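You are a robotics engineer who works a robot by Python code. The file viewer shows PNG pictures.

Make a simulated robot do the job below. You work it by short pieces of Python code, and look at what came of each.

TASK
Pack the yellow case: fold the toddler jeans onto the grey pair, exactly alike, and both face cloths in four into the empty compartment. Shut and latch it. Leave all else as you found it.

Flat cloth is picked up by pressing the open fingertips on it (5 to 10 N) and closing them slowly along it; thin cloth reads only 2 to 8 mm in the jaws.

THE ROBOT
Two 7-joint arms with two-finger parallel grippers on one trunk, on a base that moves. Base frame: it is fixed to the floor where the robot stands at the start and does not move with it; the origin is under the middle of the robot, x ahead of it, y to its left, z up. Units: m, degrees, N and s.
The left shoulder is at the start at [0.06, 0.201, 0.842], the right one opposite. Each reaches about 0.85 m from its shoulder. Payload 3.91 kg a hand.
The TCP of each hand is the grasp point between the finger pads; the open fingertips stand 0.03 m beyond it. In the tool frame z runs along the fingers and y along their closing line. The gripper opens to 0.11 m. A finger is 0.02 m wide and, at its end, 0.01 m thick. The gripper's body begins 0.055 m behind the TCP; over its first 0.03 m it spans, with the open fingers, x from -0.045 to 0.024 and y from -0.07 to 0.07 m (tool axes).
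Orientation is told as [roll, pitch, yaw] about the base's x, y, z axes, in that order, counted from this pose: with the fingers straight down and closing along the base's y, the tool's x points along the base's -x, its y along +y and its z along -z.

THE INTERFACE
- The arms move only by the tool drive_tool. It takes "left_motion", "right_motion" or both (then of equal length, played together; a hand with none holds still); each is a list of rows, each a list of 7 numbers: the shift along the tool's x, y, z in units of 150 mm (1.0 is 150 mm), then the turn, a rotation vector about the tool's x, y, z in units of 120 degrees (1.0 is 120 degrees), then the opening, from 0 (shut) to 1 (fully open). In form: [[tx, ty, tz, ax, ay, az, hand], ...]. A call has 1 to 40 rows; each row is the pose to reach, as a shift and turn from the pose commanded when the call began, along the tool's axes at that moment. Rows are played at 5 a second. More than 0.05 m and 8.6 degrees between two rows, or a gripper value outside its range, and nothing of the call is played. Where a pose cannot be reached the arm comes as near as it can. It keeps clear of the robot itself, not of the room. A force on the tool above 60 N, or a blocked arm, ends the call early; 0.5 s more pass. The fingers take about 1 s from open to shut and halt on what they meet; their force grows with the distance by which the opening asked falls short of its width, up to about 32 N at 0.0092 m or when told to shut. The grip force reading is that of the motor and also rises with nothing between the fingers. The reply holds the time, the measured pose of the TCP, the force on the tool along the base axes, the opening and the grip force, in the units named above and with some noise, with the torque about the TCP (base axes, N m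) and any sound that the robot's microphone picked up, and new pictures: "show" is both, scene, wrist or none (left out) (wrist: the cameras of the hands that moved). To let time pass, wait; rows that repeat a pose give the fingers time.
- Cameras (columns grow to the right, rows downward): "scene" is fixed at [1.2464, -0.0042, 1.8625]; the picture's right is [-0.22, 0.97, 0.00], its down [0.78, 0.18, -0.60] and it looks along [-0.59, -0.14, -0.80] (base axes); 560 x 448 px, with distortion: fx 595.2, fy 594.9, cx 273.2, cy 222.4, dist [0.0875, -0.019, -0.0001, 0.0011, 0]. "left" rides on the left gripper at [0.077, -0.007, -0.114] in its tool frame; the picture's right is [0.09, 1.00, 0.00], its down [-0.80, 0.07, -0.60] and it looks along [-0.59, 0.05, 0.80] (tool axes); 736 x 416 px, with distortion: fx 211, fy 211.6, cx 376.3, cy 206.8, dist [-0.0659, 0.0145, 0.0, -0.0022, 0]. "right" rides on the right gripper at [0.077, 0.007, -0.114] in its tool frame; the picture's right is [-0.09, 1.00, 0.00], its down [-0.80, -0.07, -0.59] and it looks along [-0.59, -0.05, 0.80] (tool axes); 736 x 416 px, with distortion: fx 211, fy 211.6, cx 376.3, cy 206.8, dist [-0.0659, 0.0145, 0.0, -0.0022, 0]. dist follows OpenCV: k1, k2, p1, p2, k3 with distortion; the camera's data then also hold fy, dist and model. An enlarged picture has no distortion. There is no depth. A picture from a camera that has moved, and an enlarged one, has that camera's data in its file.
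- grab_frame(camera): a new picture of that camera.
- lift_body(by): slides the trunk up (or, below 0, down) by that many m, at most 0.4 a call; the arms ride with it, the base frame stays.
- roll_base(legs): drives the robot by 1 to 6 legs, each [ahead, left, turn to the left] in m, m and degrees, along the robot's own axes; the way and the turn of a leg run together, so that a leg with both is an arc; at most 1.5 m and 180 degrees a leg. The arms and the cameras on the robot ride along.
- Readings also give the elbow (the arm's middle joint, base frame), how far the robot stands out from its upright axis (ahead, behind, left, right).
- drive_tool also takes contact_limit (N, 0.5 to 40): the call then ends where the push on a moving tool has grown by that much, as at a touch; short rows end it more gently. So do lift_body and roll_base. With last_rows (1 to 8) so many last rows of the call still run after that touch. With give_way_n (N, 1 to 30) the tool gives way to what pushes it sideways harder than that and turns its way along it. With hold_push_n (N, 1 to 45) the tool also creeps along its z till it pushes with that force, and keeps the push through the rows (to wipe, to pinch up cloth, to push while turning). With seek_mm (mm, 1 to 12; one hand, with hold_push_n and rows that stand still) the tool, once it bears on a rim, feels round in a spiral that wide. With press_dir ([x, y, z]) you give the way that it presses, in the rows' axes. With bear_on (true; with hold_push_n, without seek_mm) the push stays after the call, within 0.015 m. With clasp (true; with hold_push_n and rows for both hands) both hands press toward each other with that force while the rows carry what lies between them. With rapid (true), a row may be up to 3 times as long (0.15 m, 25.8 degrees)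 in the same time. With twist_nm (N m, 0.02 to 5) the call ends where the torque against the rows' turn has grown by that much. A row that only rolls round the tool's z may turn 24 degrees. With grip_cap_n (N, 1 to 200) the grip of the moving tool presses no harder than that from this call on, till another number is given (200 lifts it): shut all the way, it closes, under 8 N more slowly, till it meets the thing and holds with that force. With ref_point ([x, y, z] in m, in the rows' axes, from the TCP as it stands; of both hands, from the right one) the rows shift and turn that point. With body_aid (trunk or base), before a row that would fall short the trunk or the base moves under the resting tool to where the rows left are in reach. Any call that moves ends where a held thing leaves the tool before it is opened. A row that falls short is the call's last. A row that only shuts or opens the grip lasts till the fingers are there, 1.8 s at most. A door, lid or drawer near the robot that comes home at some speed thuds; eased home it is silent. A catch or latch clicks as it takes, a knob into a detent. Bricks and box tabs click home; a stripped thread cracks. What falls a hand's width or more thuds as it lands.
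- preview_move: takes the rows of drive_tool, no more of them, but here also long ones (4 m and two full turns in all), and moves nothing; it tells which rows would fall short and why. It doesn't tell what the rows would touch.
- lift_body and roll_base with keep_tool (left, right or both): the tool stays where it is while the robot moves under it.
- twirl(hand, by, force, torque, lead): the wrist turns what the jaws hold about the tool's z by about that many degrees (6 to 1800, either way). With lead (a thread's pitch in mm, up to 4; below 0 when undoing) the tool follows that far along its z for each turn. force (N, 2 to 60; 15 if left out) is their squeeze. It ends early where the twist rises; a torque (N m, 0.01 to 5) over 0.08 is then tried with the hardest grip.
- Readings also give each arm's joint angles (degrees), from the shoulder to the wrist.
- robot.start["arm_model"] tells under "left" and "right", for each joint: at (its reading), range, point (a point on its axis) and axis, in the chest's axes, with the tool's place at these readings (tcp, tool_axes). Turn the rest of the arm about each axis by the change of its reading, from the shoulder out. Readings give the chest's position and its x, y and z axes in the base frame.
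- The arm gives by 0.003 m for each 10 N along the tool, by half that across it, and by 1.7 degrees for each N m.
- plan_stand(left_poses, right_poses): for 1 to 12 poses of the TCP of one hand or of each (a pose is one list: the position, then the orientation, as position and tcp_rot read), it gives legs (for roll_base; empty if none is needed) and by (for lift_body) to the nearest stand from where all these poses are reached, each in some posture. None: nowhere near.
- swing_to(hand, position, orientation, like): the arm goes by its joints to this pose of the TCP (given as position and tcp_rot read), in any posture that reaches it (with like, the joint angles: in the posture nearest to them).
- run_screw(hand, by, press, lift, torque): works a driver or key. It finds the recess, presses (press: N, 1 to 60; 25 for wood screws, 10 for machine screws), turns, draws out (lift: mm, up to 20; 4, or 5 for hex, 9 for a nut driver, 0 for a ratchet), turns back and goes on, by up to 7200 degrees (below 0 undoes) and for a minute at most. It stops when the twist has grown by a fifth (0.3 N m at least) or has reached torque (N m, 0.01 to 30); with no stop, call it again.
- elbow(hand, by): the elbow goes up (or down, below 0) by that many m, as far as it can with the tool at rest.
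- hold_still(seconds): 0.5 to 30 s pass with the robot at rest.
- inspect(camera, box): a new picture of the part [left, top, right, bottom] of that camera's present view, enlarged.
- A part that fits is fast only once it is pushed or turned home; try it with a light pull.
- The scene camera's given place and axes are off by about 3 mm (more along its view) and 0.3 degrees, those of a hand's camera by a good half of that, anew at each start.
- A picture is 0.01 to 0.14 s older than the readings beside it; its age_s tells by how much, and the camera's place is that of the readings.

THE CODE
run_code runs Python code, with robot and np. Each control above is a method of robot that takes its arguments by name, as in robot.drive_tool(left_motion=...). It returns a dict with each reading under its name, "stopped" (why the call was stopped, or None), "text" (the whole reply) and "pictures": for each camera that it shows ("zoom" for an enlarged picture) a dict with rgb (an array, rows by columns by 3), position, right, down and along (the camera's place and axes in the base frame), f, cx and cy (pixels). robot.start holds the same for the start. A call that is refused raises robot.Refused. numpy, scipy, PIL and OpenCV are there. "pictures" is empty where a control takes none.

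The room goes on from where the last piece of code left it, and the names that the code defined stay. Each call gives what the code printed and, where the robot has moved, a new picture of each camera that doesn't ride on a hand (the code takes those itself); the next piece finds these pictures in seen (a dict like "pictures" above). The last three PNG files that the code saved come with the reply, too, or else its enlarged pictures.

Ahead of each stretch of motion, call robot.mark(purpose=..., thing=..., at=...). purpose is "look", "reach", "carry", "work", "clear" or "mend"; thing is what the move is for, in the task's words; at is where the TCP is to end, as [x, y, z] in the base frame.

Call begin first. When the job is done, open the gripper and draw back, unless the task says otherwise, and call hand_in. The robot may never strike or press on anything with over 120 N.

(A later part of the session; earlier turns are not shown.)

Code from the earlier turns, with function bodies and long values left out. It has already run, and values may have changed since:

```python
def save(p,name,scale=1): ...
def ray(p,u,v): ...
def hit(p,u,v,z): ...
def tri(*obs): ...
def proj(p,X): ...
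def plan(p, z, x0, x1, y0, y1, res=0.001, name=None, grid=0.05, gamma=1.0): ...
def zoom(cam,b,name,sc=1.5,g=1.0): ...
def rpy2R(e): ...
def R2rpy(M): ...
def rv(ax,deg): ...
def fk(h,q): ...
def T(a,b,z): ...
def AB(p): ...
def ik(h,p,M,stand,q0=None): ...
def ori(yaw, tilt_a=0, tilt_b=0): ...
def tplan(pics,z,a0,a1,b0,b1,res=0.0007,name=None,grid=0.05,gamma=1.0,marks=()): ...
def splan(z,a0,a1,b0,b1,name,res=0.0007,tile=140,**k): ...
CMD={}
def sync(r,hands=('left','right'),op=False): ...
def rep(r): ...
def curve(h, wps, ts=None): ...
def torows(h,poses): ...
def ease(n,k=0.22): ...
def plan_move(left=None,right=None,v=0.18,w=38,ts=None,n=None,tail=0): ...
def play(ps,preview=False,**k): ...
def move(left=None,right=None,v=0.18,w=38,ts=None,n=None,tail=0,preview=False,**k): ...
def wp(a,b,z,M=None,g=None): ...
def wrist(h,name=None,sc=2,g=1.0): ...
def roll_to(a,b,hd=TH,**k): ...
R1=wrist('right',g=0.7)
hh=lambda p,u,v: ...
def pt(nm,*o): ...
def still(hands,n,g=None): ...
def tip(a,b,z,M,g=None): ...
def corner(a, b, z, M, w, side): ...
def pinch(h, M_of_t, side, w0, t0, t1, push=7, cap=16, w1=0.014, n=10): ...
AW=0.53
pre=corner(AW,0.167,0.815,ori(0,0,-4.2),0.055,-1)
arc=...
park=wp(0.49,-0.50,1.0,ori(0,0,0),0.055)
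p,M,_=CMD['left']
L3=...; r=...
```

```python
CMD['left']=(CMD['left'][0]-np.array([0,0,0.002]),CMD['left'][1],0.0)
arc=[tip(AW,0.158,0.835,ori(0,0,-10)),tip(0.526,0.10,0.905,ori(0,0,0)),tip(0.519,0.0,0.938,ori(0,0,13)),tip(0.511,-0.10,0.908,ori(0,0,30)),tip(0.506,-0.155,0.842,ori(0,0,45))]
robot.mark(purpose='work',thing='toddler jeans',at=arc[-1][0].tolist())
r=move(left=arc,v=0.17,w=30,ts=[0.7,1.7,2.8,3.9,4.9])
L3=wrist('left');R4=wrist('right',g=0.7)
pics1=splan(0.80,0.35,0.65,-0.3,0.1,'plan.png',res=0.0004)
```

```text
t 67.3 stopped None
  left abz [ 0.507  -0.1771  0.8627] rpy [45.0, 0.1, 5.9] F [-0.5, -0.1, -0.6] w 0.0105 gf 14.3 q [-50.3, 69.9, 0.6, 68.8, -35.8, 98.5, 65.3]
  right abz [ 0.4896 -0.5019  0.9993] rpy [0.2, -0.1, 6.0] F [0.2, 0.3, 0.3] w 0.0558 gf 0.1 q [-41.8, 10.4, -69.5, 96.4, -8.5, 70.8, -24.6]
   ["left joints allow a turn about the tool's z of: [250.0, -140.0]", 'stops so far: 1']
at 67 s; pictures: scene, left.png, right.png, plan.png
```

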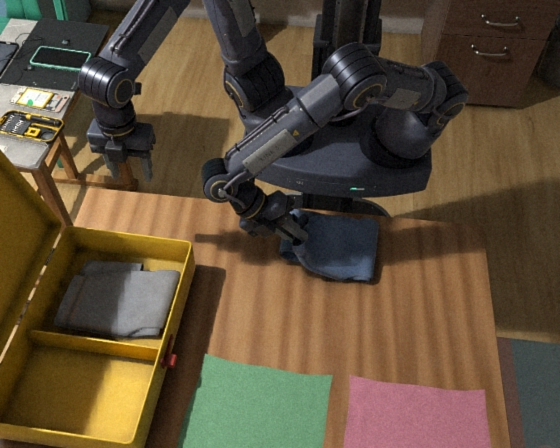

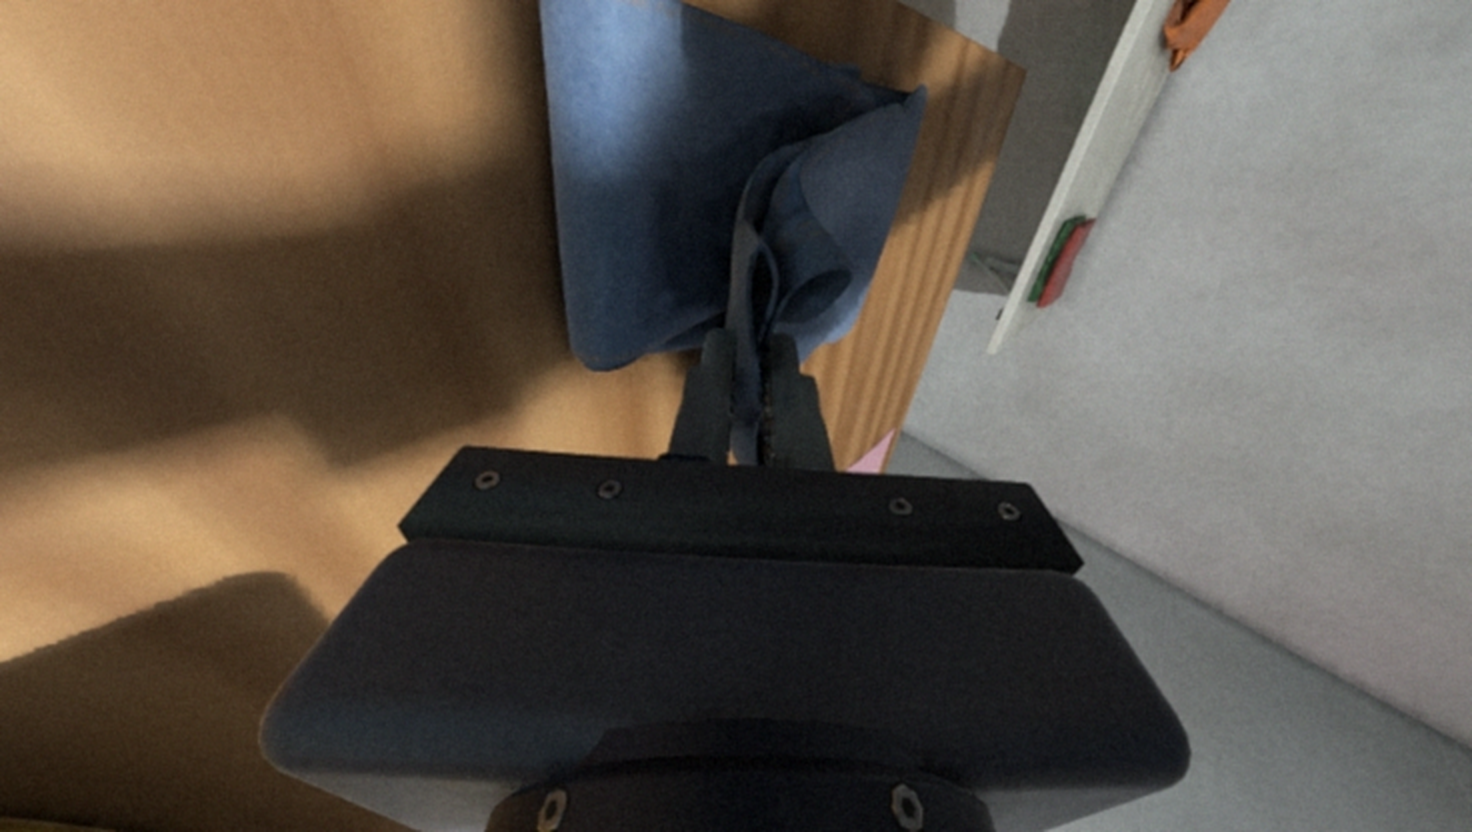

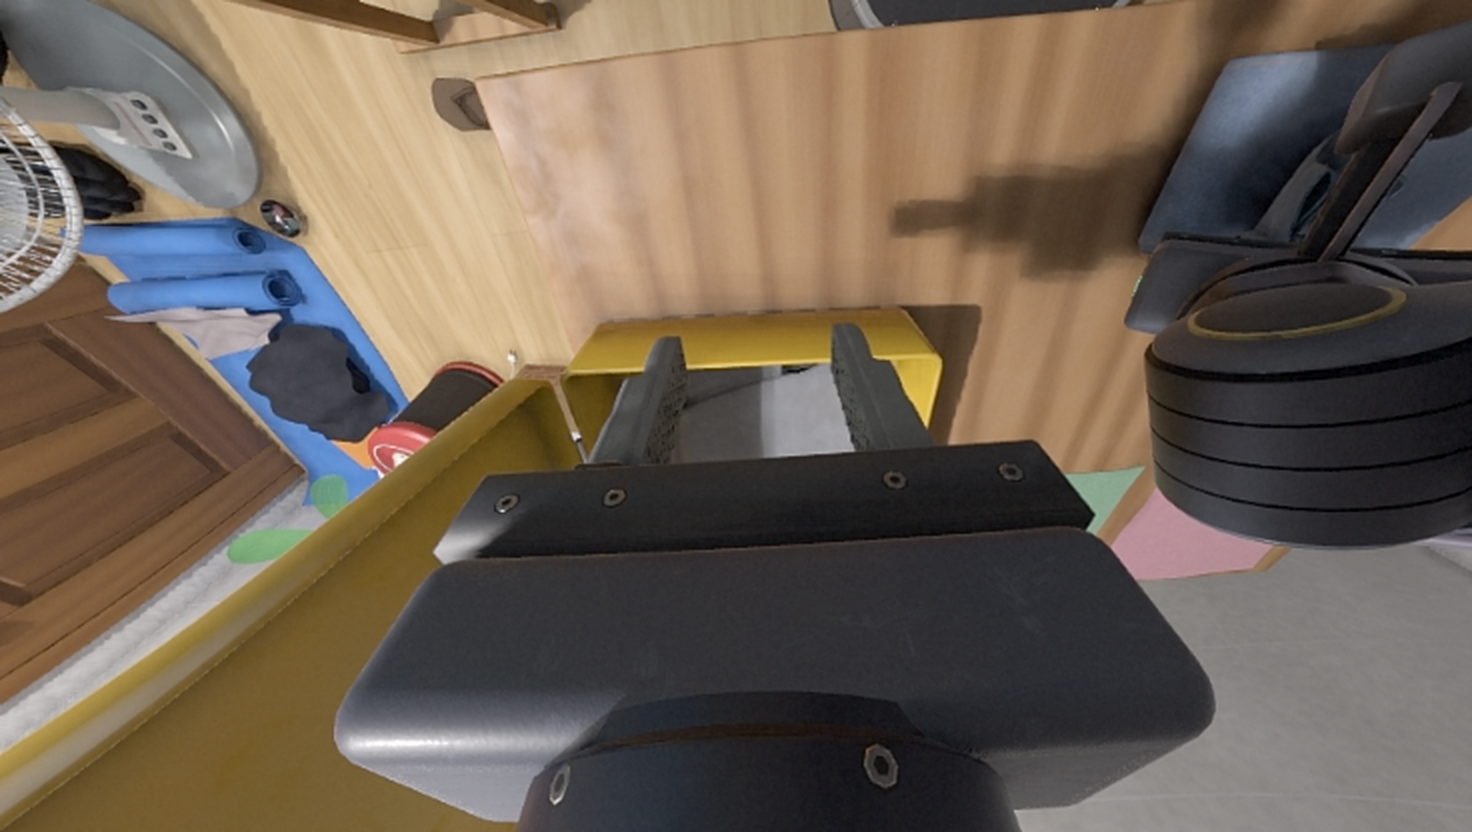

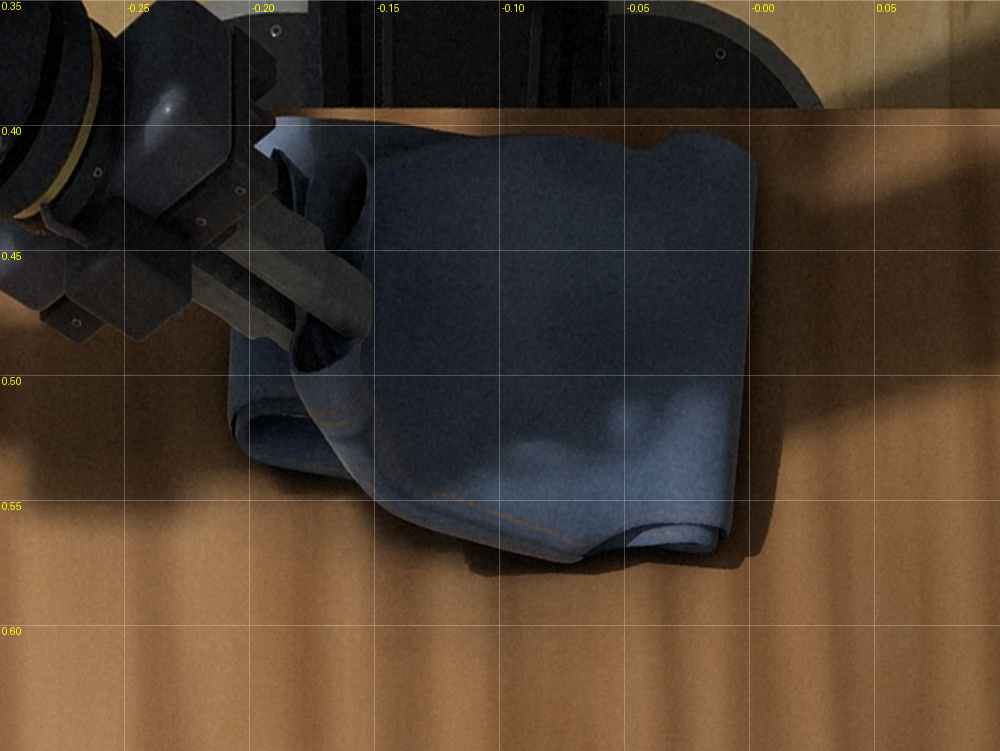

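```python
r=move(left=[corner(0.509,-0.165,0.826,ori(0,0,46),0.0105,-1)[:2]+(0.0,)],v=0.05)
robot.mark(purpose='clear',thing='toddler jeans',at=T(0.51,-0.22,0.87).tolist())
r=move(left=[corner(0.509,-0.172,0.824,ori(0,0,42),0.042,-1)],n=5,tail=1)
L3=wrist('left',g=0.6)
zoom('scene',[265,195,395,299],'sz',1.5,0.55)
```

```text
t 68.5 stopped None
  left abz [ 0.5098 -0.1838  0.8491] rpy [46.0, 0.4, 6.0] F [-0.5, 0.1, 0.0] w 0.0105 gf 14.1 q [-50.4, 73.1, 0.2, 65.9, -35.9, 99.2, 65.0]
  right abz [ 0.4896 -0.502   0.9992] rpy [0.2, -0.1, 6.0] F [0.2, 0.2, 0.1] w 0.0558 gf 0.0 q [-41.7, 10.4, -69.5, 96.4, -8.5, 70.8, -24.6]
   ["left joints allow a turn about the tool's z of: [250.0, -140.0]", 'stops so far: 1']
t 69.8 stopped None
  left abz [ 0.5094 -0.177   0.8589] rpy [42.3, 0.1, 6.0] F [-0.2, 0.2, 0.0] w 0.0422 gf 0.1 q [-49.5, 68.9, 0.9, 69.9, -35.4, 95.9, 65.4]
  right abz [ 0.4896 -0.5021  0.9992] rpy [0.2, 0.0, 6.0] F [0.0, 0.3, 0.2] w 0.0558 gf 0.0 q [-41.7, 10.4, -69.5, 96.4, -8.4, 70.8, -24.7]
   ["left joints allow a turn about the tool's z of: [250.0, -140.0]", 'stops so far: 1']
at 70 s; pictures: scene, left.png, sz.png
```

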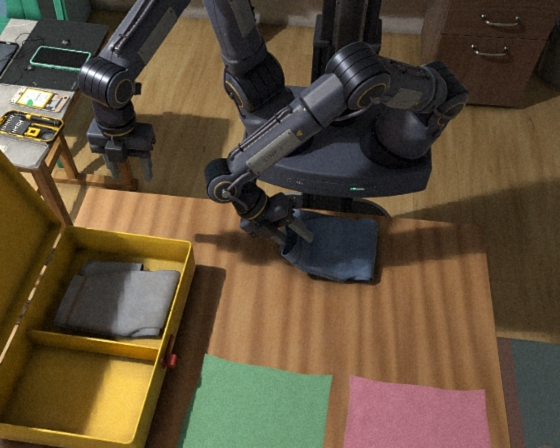

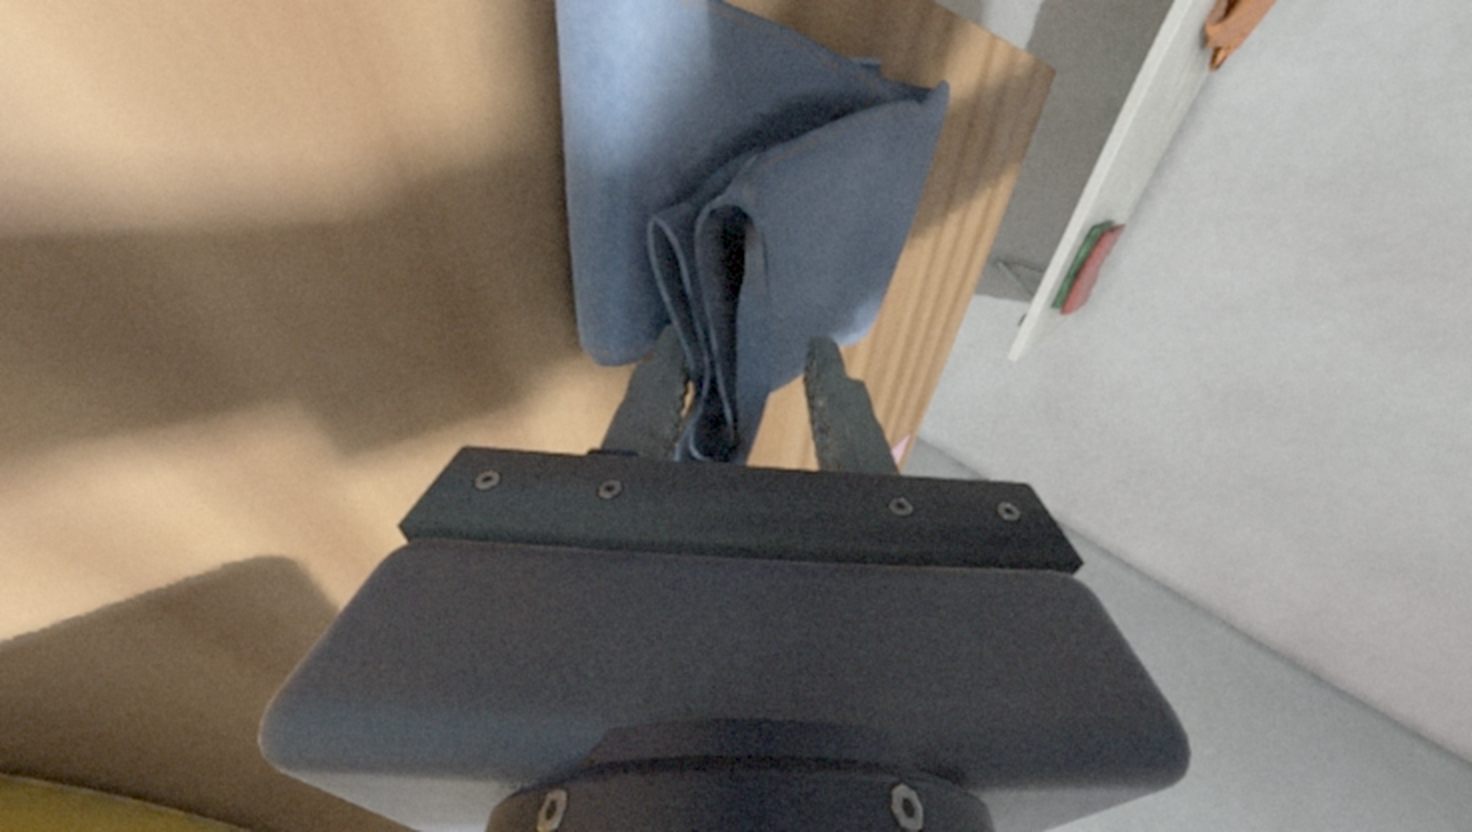

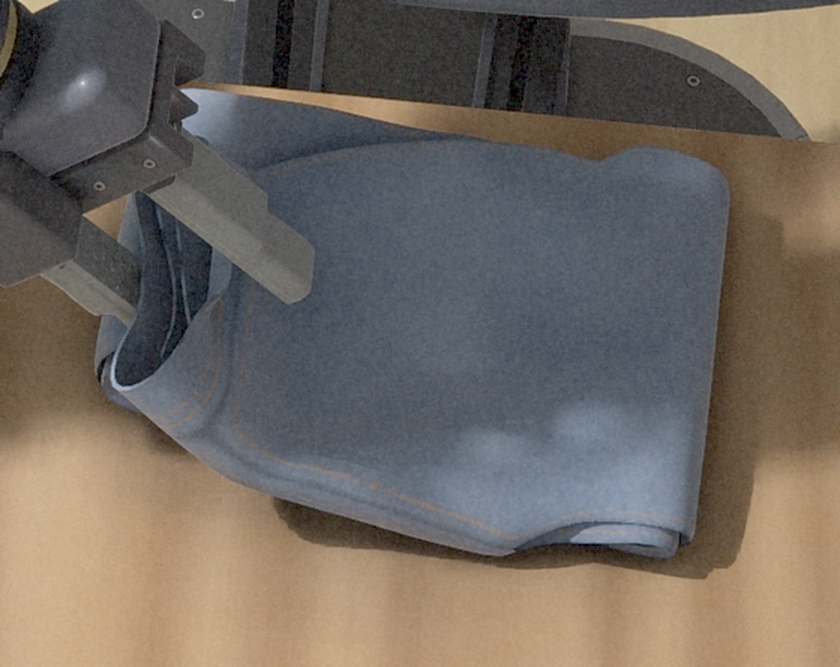

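```python
wl=[corner(0.509,-0.208,0.826,ori(0,0,30),0.042,-1),corner(0.509,-0.236,0.84,ori(0,0,19),0.042,-1),wp(0.515,-0.20,0.94,ori(0,0,8)),wp(0.55,-0.05,0.98,ori(-20,0,0)),wp(0.58,0.08,0.97,ori(-45,0,0))]
p0=CMD['right']
wr=[p0,p0,p0,wp(0.49,-0.40,0.97,ori(0,0,6)),wp(0.49,-0.28,0.90,ori(0,0,14))]
pv=move(wl,wr,preview=True,ts=[1,2,3.2,4.4,5.6],v=0.22)
if 'every row' in pv['text']:
    r=move(wl,wr,ts=[1,2,3.2,4.4,5.6],v=0.22)
    R4=wrist('right',g=0.7)
    pics1=splan(0.805,0.35,0.65,-0.3,0.1,'plan.png',res=0.0004,gamma=0.7)
    zoom('scene',[265,195,395,299],'sz',1.5,0.55)
```

```text
preview 26 rows: every row is in reach
t 76.0 stopped None
  left abz [0.5801 0.08   0.9692] rpy [-0.2, 0.4, -38.7] F [-0.4, -0.4, 0.0] w 0.0422 gf 0.1 q [1.3, 24.1, 17.8, 92.4, -27.8, 72.7, -18.8]
  right abz [ 0.4898 -0.2813  0.8998] rpy [13.9, 0.0, 5.9] F [0.9, 0.1, 0.1] w 0.0558 gf 0.1 q [-48.7, 21.7, -55.2, 117.7, 15.2, 49.9, -14.2]
   ["left joints allow a turn about the tool's z of: [180.0, -260.0]", "right joints allow a turn about the tool's z of: [230.0, -180.0]", 'stops so far: 1']
at 76 s; pictures: scene, right.png, plan.png, sz.png
```

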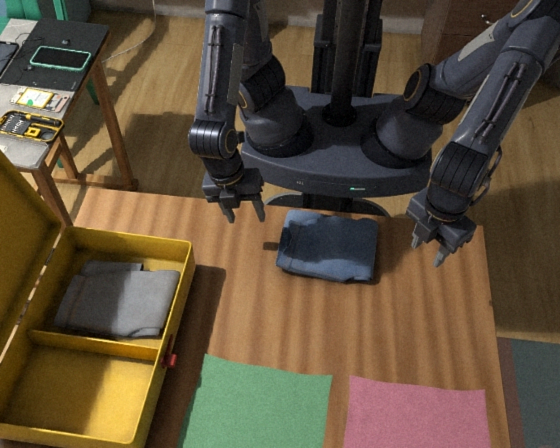

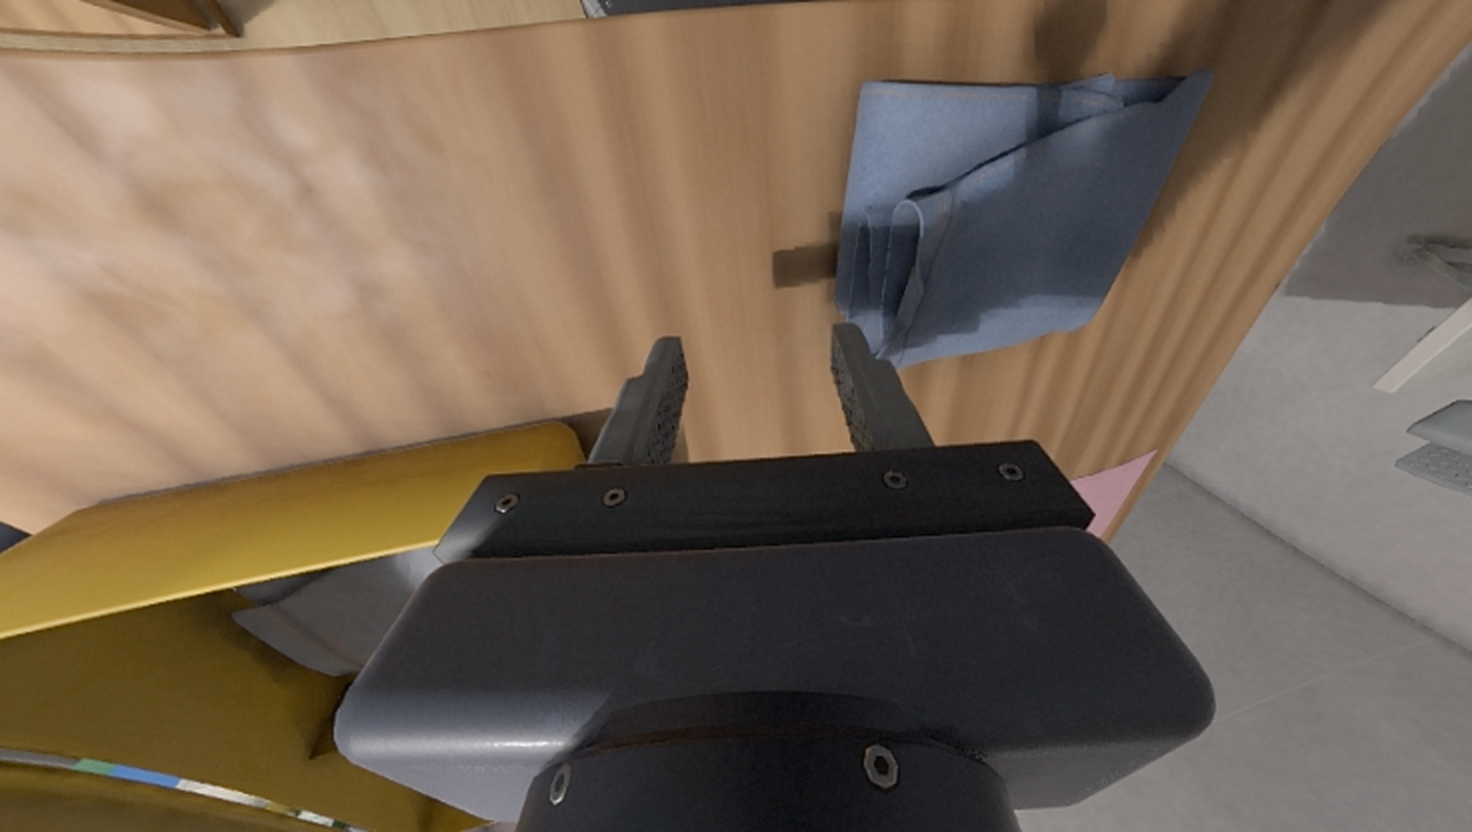

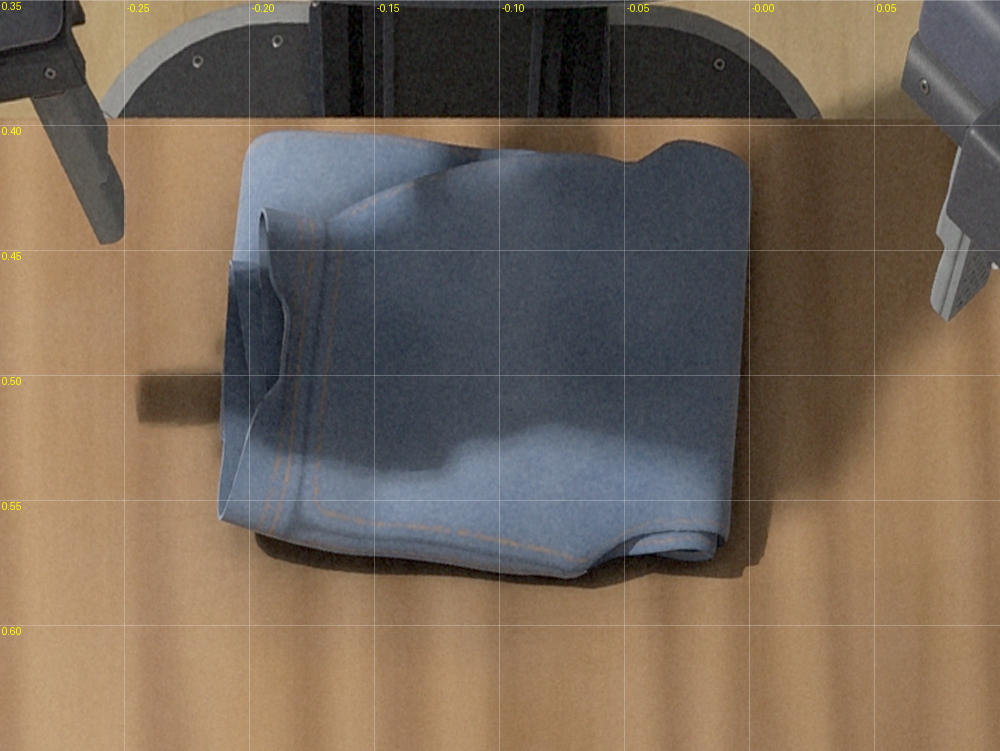

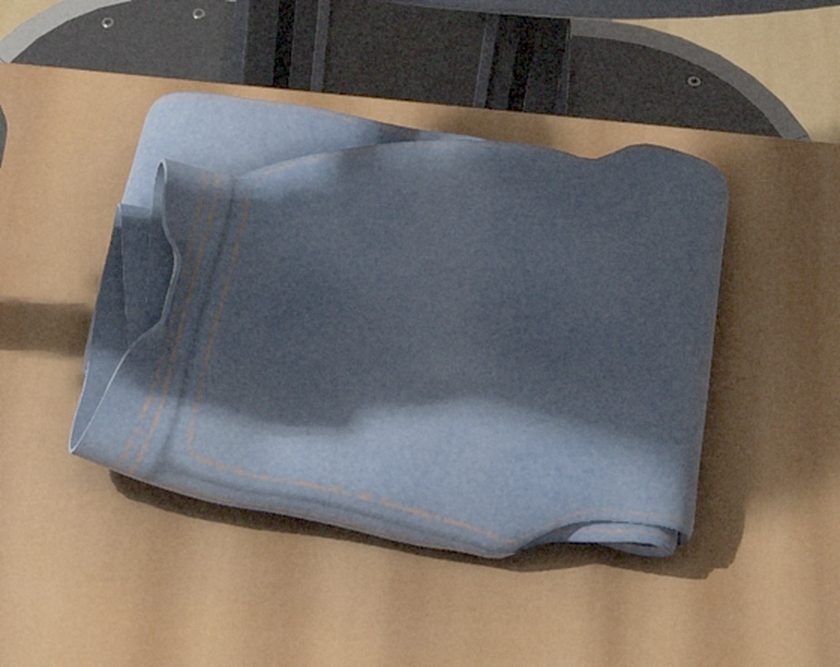

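```python
tplan([R4],0.80,0.36,0.62,-0.28,0.05,0.0004,'pr.png',gamma=0.7,marks=[(0.492,-0.162),(0.492,-0.214)])
AP=0.492;W0=0.056;t0=12.5
pre=corner(AP,-0.161,0.812,ori(0,0,t0),W0,1)
robot.mark(purpose='reach',thing='toddler jeans',at=pre[0].tolist())
r=move(right=[corner(AP,-0.17,0.86,ori(0,0,t0),W0,1),pre],v=0.12)
R4=wrist('right','r_a.png',g=0.7)
r=play(still(['right'],9),hold_push_n=7)
p,M,_=CMD['right'];print('inner corner',AB(p+0.03*M[:,2]+W0/2*M[:,1]),'outer',AB(p+0.03*M[:,2]-(W0/2+0.01)*M[:,1]),r['right_wrist_torque'])
R4=wrist('right',g=0.7)
```

```text
t 78.0 stopped None
  left abz [0.5801 0.0802 0.9691] rpy [-0.2, 0.3, -38.7] F [-0.4, -0.3, 0.1] w 0.0422 gf 0.1 q [1.3, 24.1, 17.8, 92.5, -27.8, 72.6, -18.8]
  right abz [ 0.4916 -0.1954  0.835 ] rpy [12.3, 0.2, 5.9] F [0.8, 0.5, 0.4] w 0.0558 gf 0.1 q [-47.4, 35.9, -41.6, 119.7, 26.3, 36.6, -10.5]
   ["right joints allow a turn about the tool's z of: [220.0, -240.0]", 'stops so far: 1']
t 80.1 stopped None
  left abz [0.5801 0.0802 0.9691] rpy [-0.2, 0.3, -38.7] F [-0.1, -0.2, 0.3] w 0.0422 gf 0.2 q [1.3, 24.1, 17.8, 92.4, -27.8, 72.7, -18.8]
  right abz [ 0.492  -0.1928  0.8209] rpy [12.4, 0.1, 5.8] F [0.7, -0.3, 2.7] w 0.0558 gf 0.0 q [-45.1, 37.8, -39.2, 119.9, 28.1, 34.0, -12.2]
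   ["right joints allow a turn about the tool's z of: [220.0, -240.0]", 'stops so far: 1']
inner corner [ 0.492  -0.159   0.7976] outer [ 0.4919 -0.2235  0.7834] [0.03, 0.14, 0.03]
at 80 s; pictures: scene, pr.png, r_a.png, right.png
```

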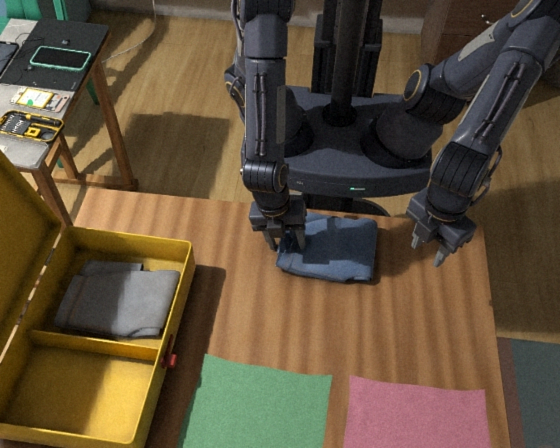

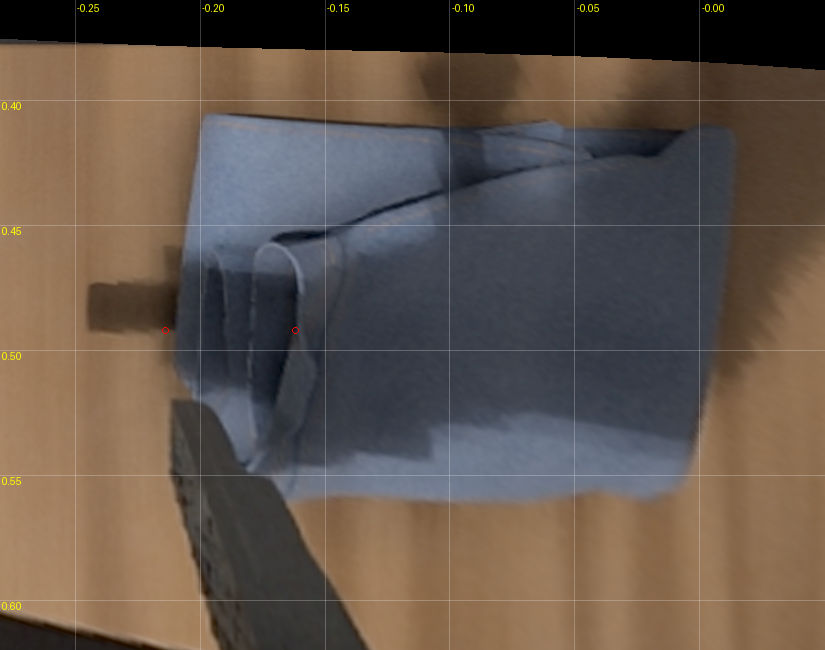

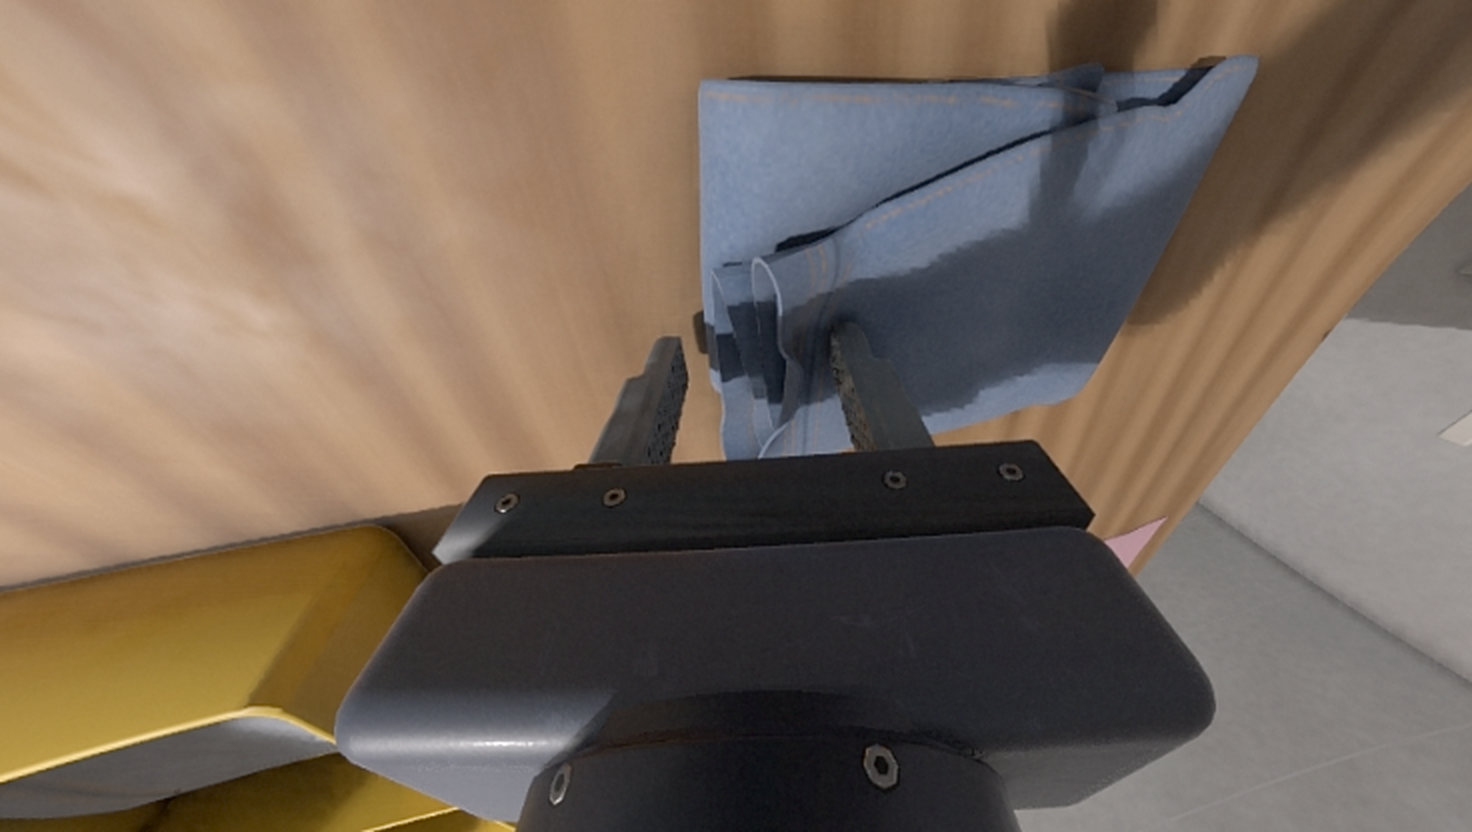

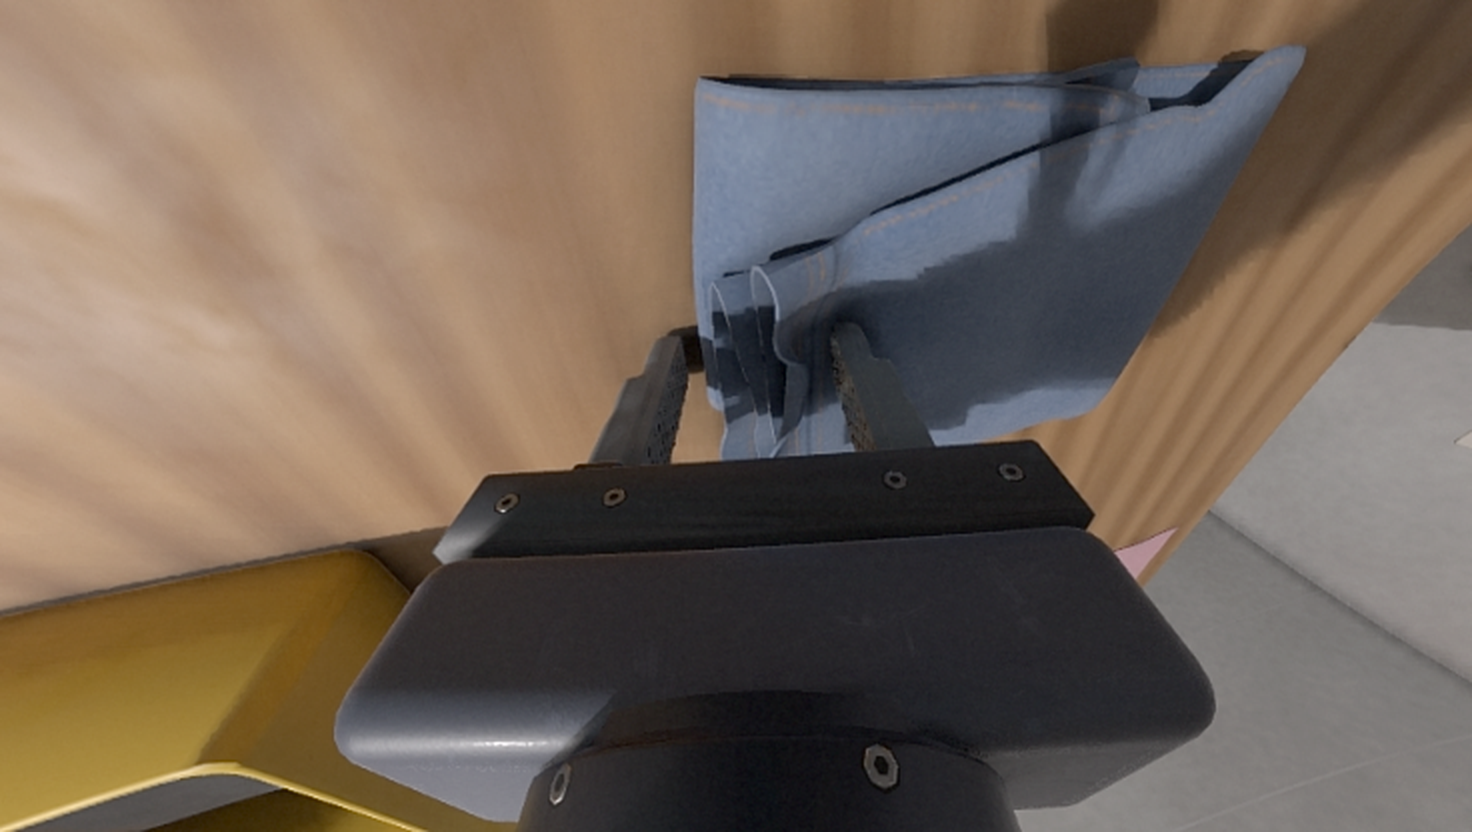

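```python
rows=still(['right'],4)['right']+pinch('right',lambda t:ori(0,0,t),1,W0,13.3,None,w1=0.02,n=11)
print([round(R2rpy(x[1])[0],1) for x in rows])
r=play({'right':rows},hold_push_n=8,grip_cap_n=22)
R4=wrist('right',g=0.7)
zoom('right',[300,20,520,230],'rz',1.5,0.6)
zoom('scene',[255,195,385,299],'sz',1.5,0.55)
```

```text
[np.float64(12.4), np.float64(12.4), np.float64(12.4), np.float64(12.4), np.float64(14.0), np.float64(14.8), np.float64(15.7), np.float64(16.7), np.float64(17.8), np.float64(19.1), np.float64(20.6), np.float64(22.4), np.float64(24.5), np.float64(27.2), np.float64(30.4), np.float64(30.4), np.float64(30.4), np.float64(30.4)]
t 84.6 stopped None
  left abz [0.58   0.0799 0.9692] rpy [-0.2, 0.4, -38.7] F [-0.2, -0.5, 0.1] w 0.0422 gf 0.1 q [1.3, 24.1, 17.8, 92.4, -27.8, 72.7, -18.8]
  right abz [ 0.4923 -0.1828  0.8172] rpy [30.9, 0.0, 5.8] F [2.1, -1.7, 9.8] w 0.018 gf 18.7 q [-20.8, 33.8, -21.1, 121.7, 43.7, 33.5, -35.4]
   ["right joints allow a turn about the tool's z of: [230.0, -230.0]", 'stops so far: 1']
at 85 s; pictures: scene, right.png, rz.png, sz.png
```

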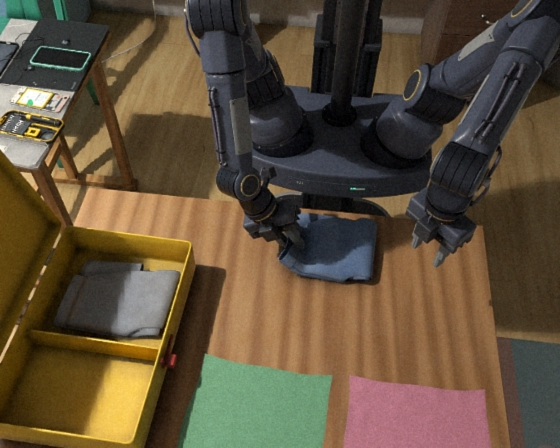

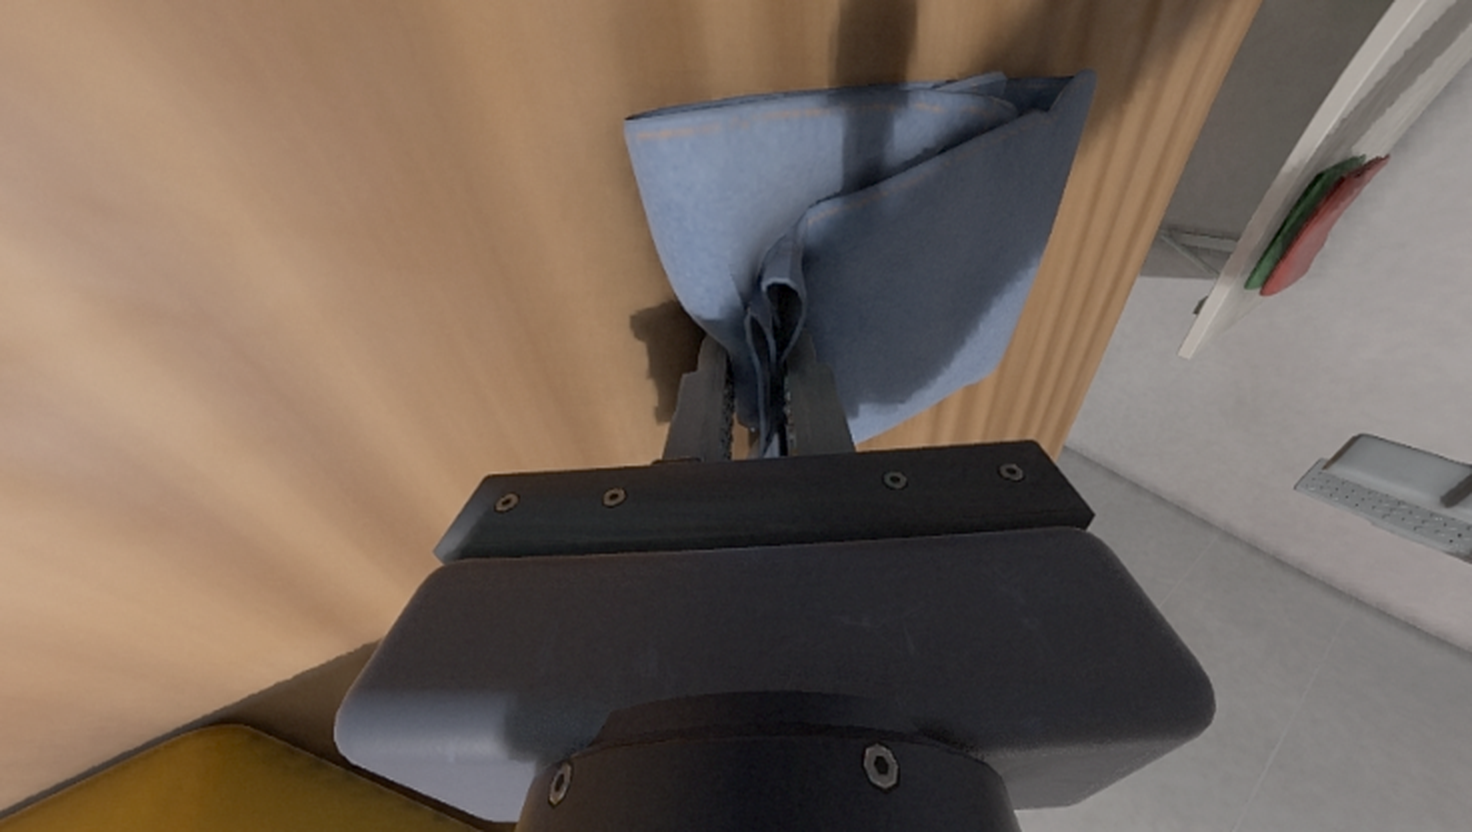

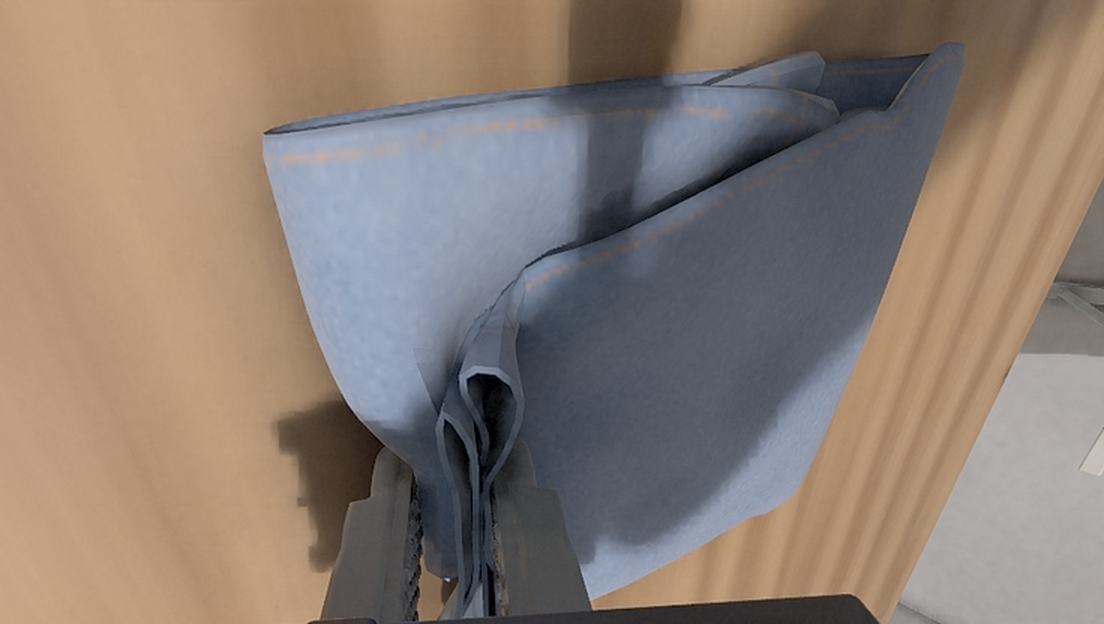

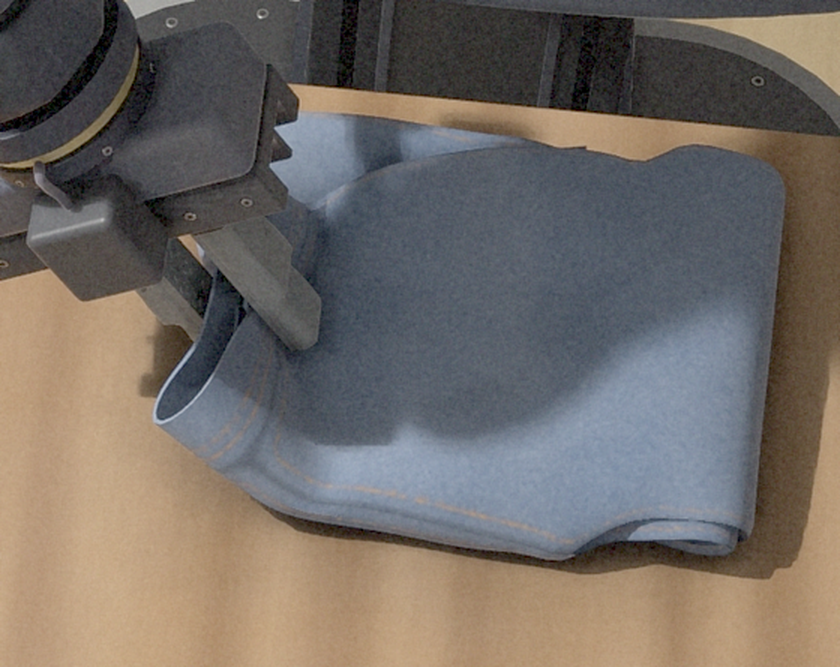

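```python
splan(0.863,0.5,1.05,-0.8,-0.3,'plan.png',res=0.0006,gamma=0.6)
tplan([R1],0.863,0.5,0.8,-0.8,-0.3,0.0006,'pr.png',gamma=0.6)
zoom('scene',[0,130,130,300],'sz',1.8,0.5)
```

```text
at 85 s; pictures: plan.png, pr.png, sz.png
```

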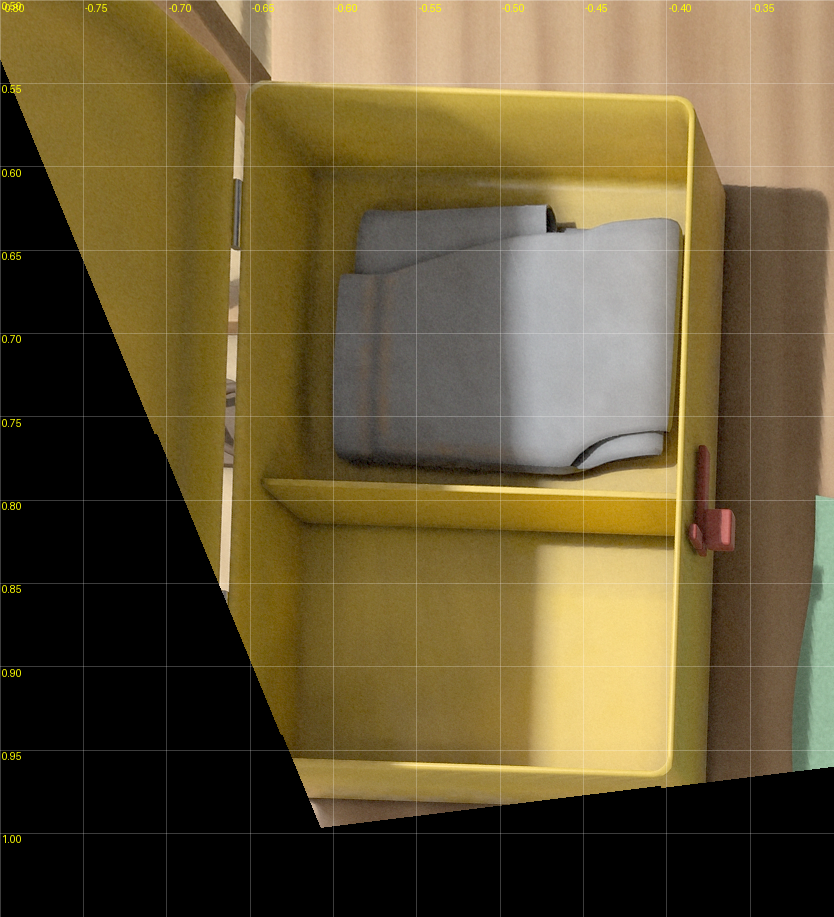

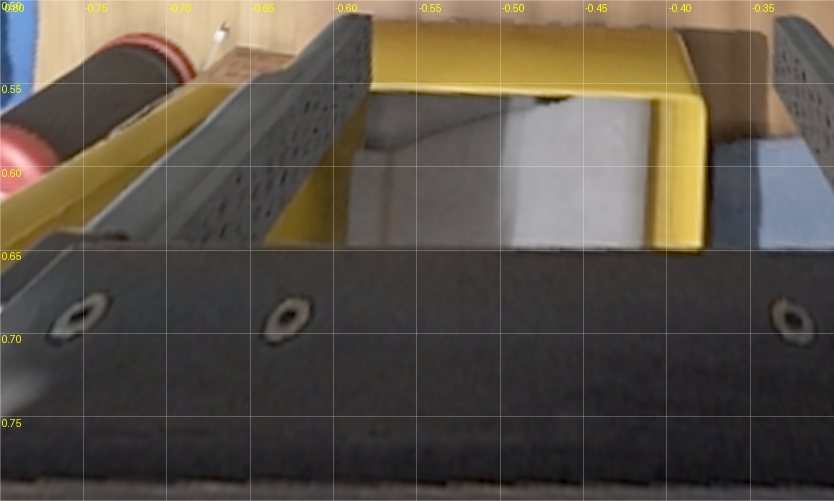

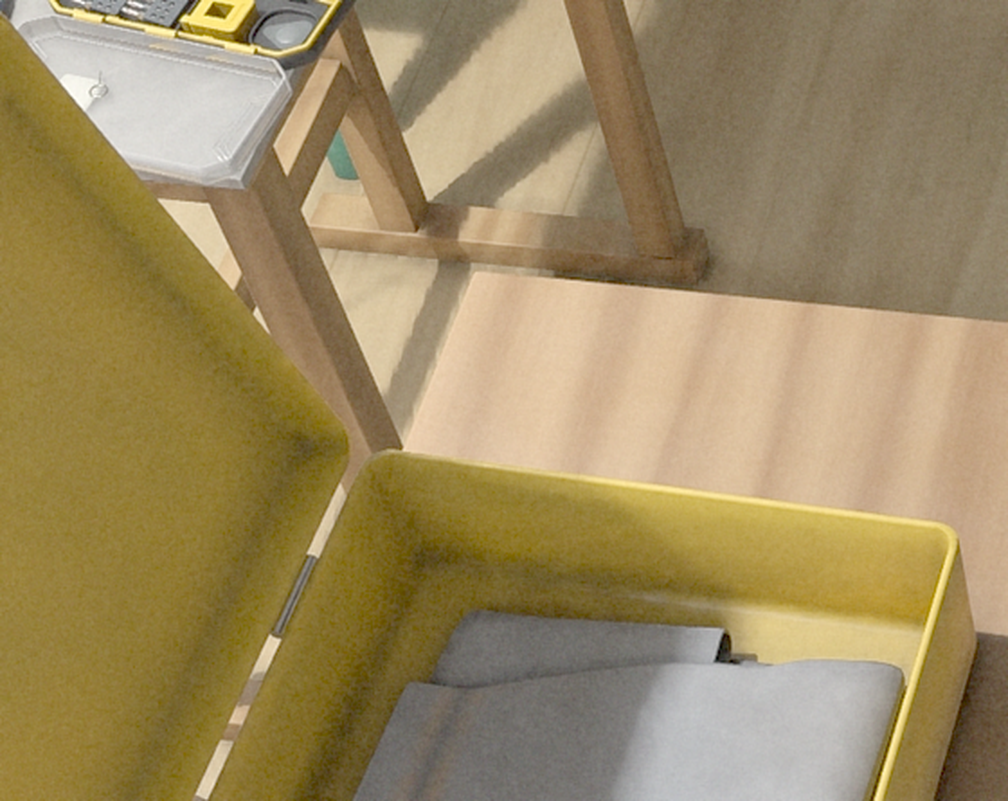

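```python
CMD['right']=(CMD['right'][0]-np.array([0,0,0.002]),CMD['right'][1],0.0)
wr=[tip(0.494,-0.155,0.85,ori(0,0,30)),tip(0.505,-0.12,0.94,ori(0,0,20)),tip(0.54,-0.15,1.02,ori(0,0,8)),tip(0.61,-0.29,1.06,ori(0,0,4)),tip(0.668,-0.435,1.055,ori(0,0,4))]
lay=[tip(0.668,-0.435,0.975,ori(0,0,10)),tip(0.668,-0.50,0.92,ori(0,0,15)),tip(0.668,-0.575,0.835,ori(0,0,10))]
pv=move(right=wr+lay,preview=True,n=40)
if 'every row' in pv['text']:
    robot.mark(purpose='carry',thing='toddler jeans',at=lay[-1][0].tolist())
    r=move(right=wr,v=0.14)
    R5=wrist('right',g=0.7);L5=wrist('left')
    S5=zoom('scene',[20,120,270,370],'sz',1.8,0.6)
```

```text
preview 40 rows: every row is in reach
t 90.9 stopped None
  left abz [0.5802 0.0796 0.9693] rpy [-0.2, 0.4, -38.7] F [0.0, -0.4, -0.3] w 0.0422 gf 0.0 q [1.4, 24.0, 17.8, 92.6, -27.8, 72.6, -18.8]
  right abz [ 0.6673 -0.4343  1.0867] rpy [3.5, -0.1, 6.0] F [0.6, -0.1, -1.9] w 0.0167 gf 18.6 q [-14.2, 36.9, -41.3, 46.0, 8.0, 98.3, -18.2]
   ["right joints allow a turn about the tool's z of: [210.0, -160.0]", 'stops so far: 1']
at 92 s; pictures: scene, right.png, left.png, sz.png
```

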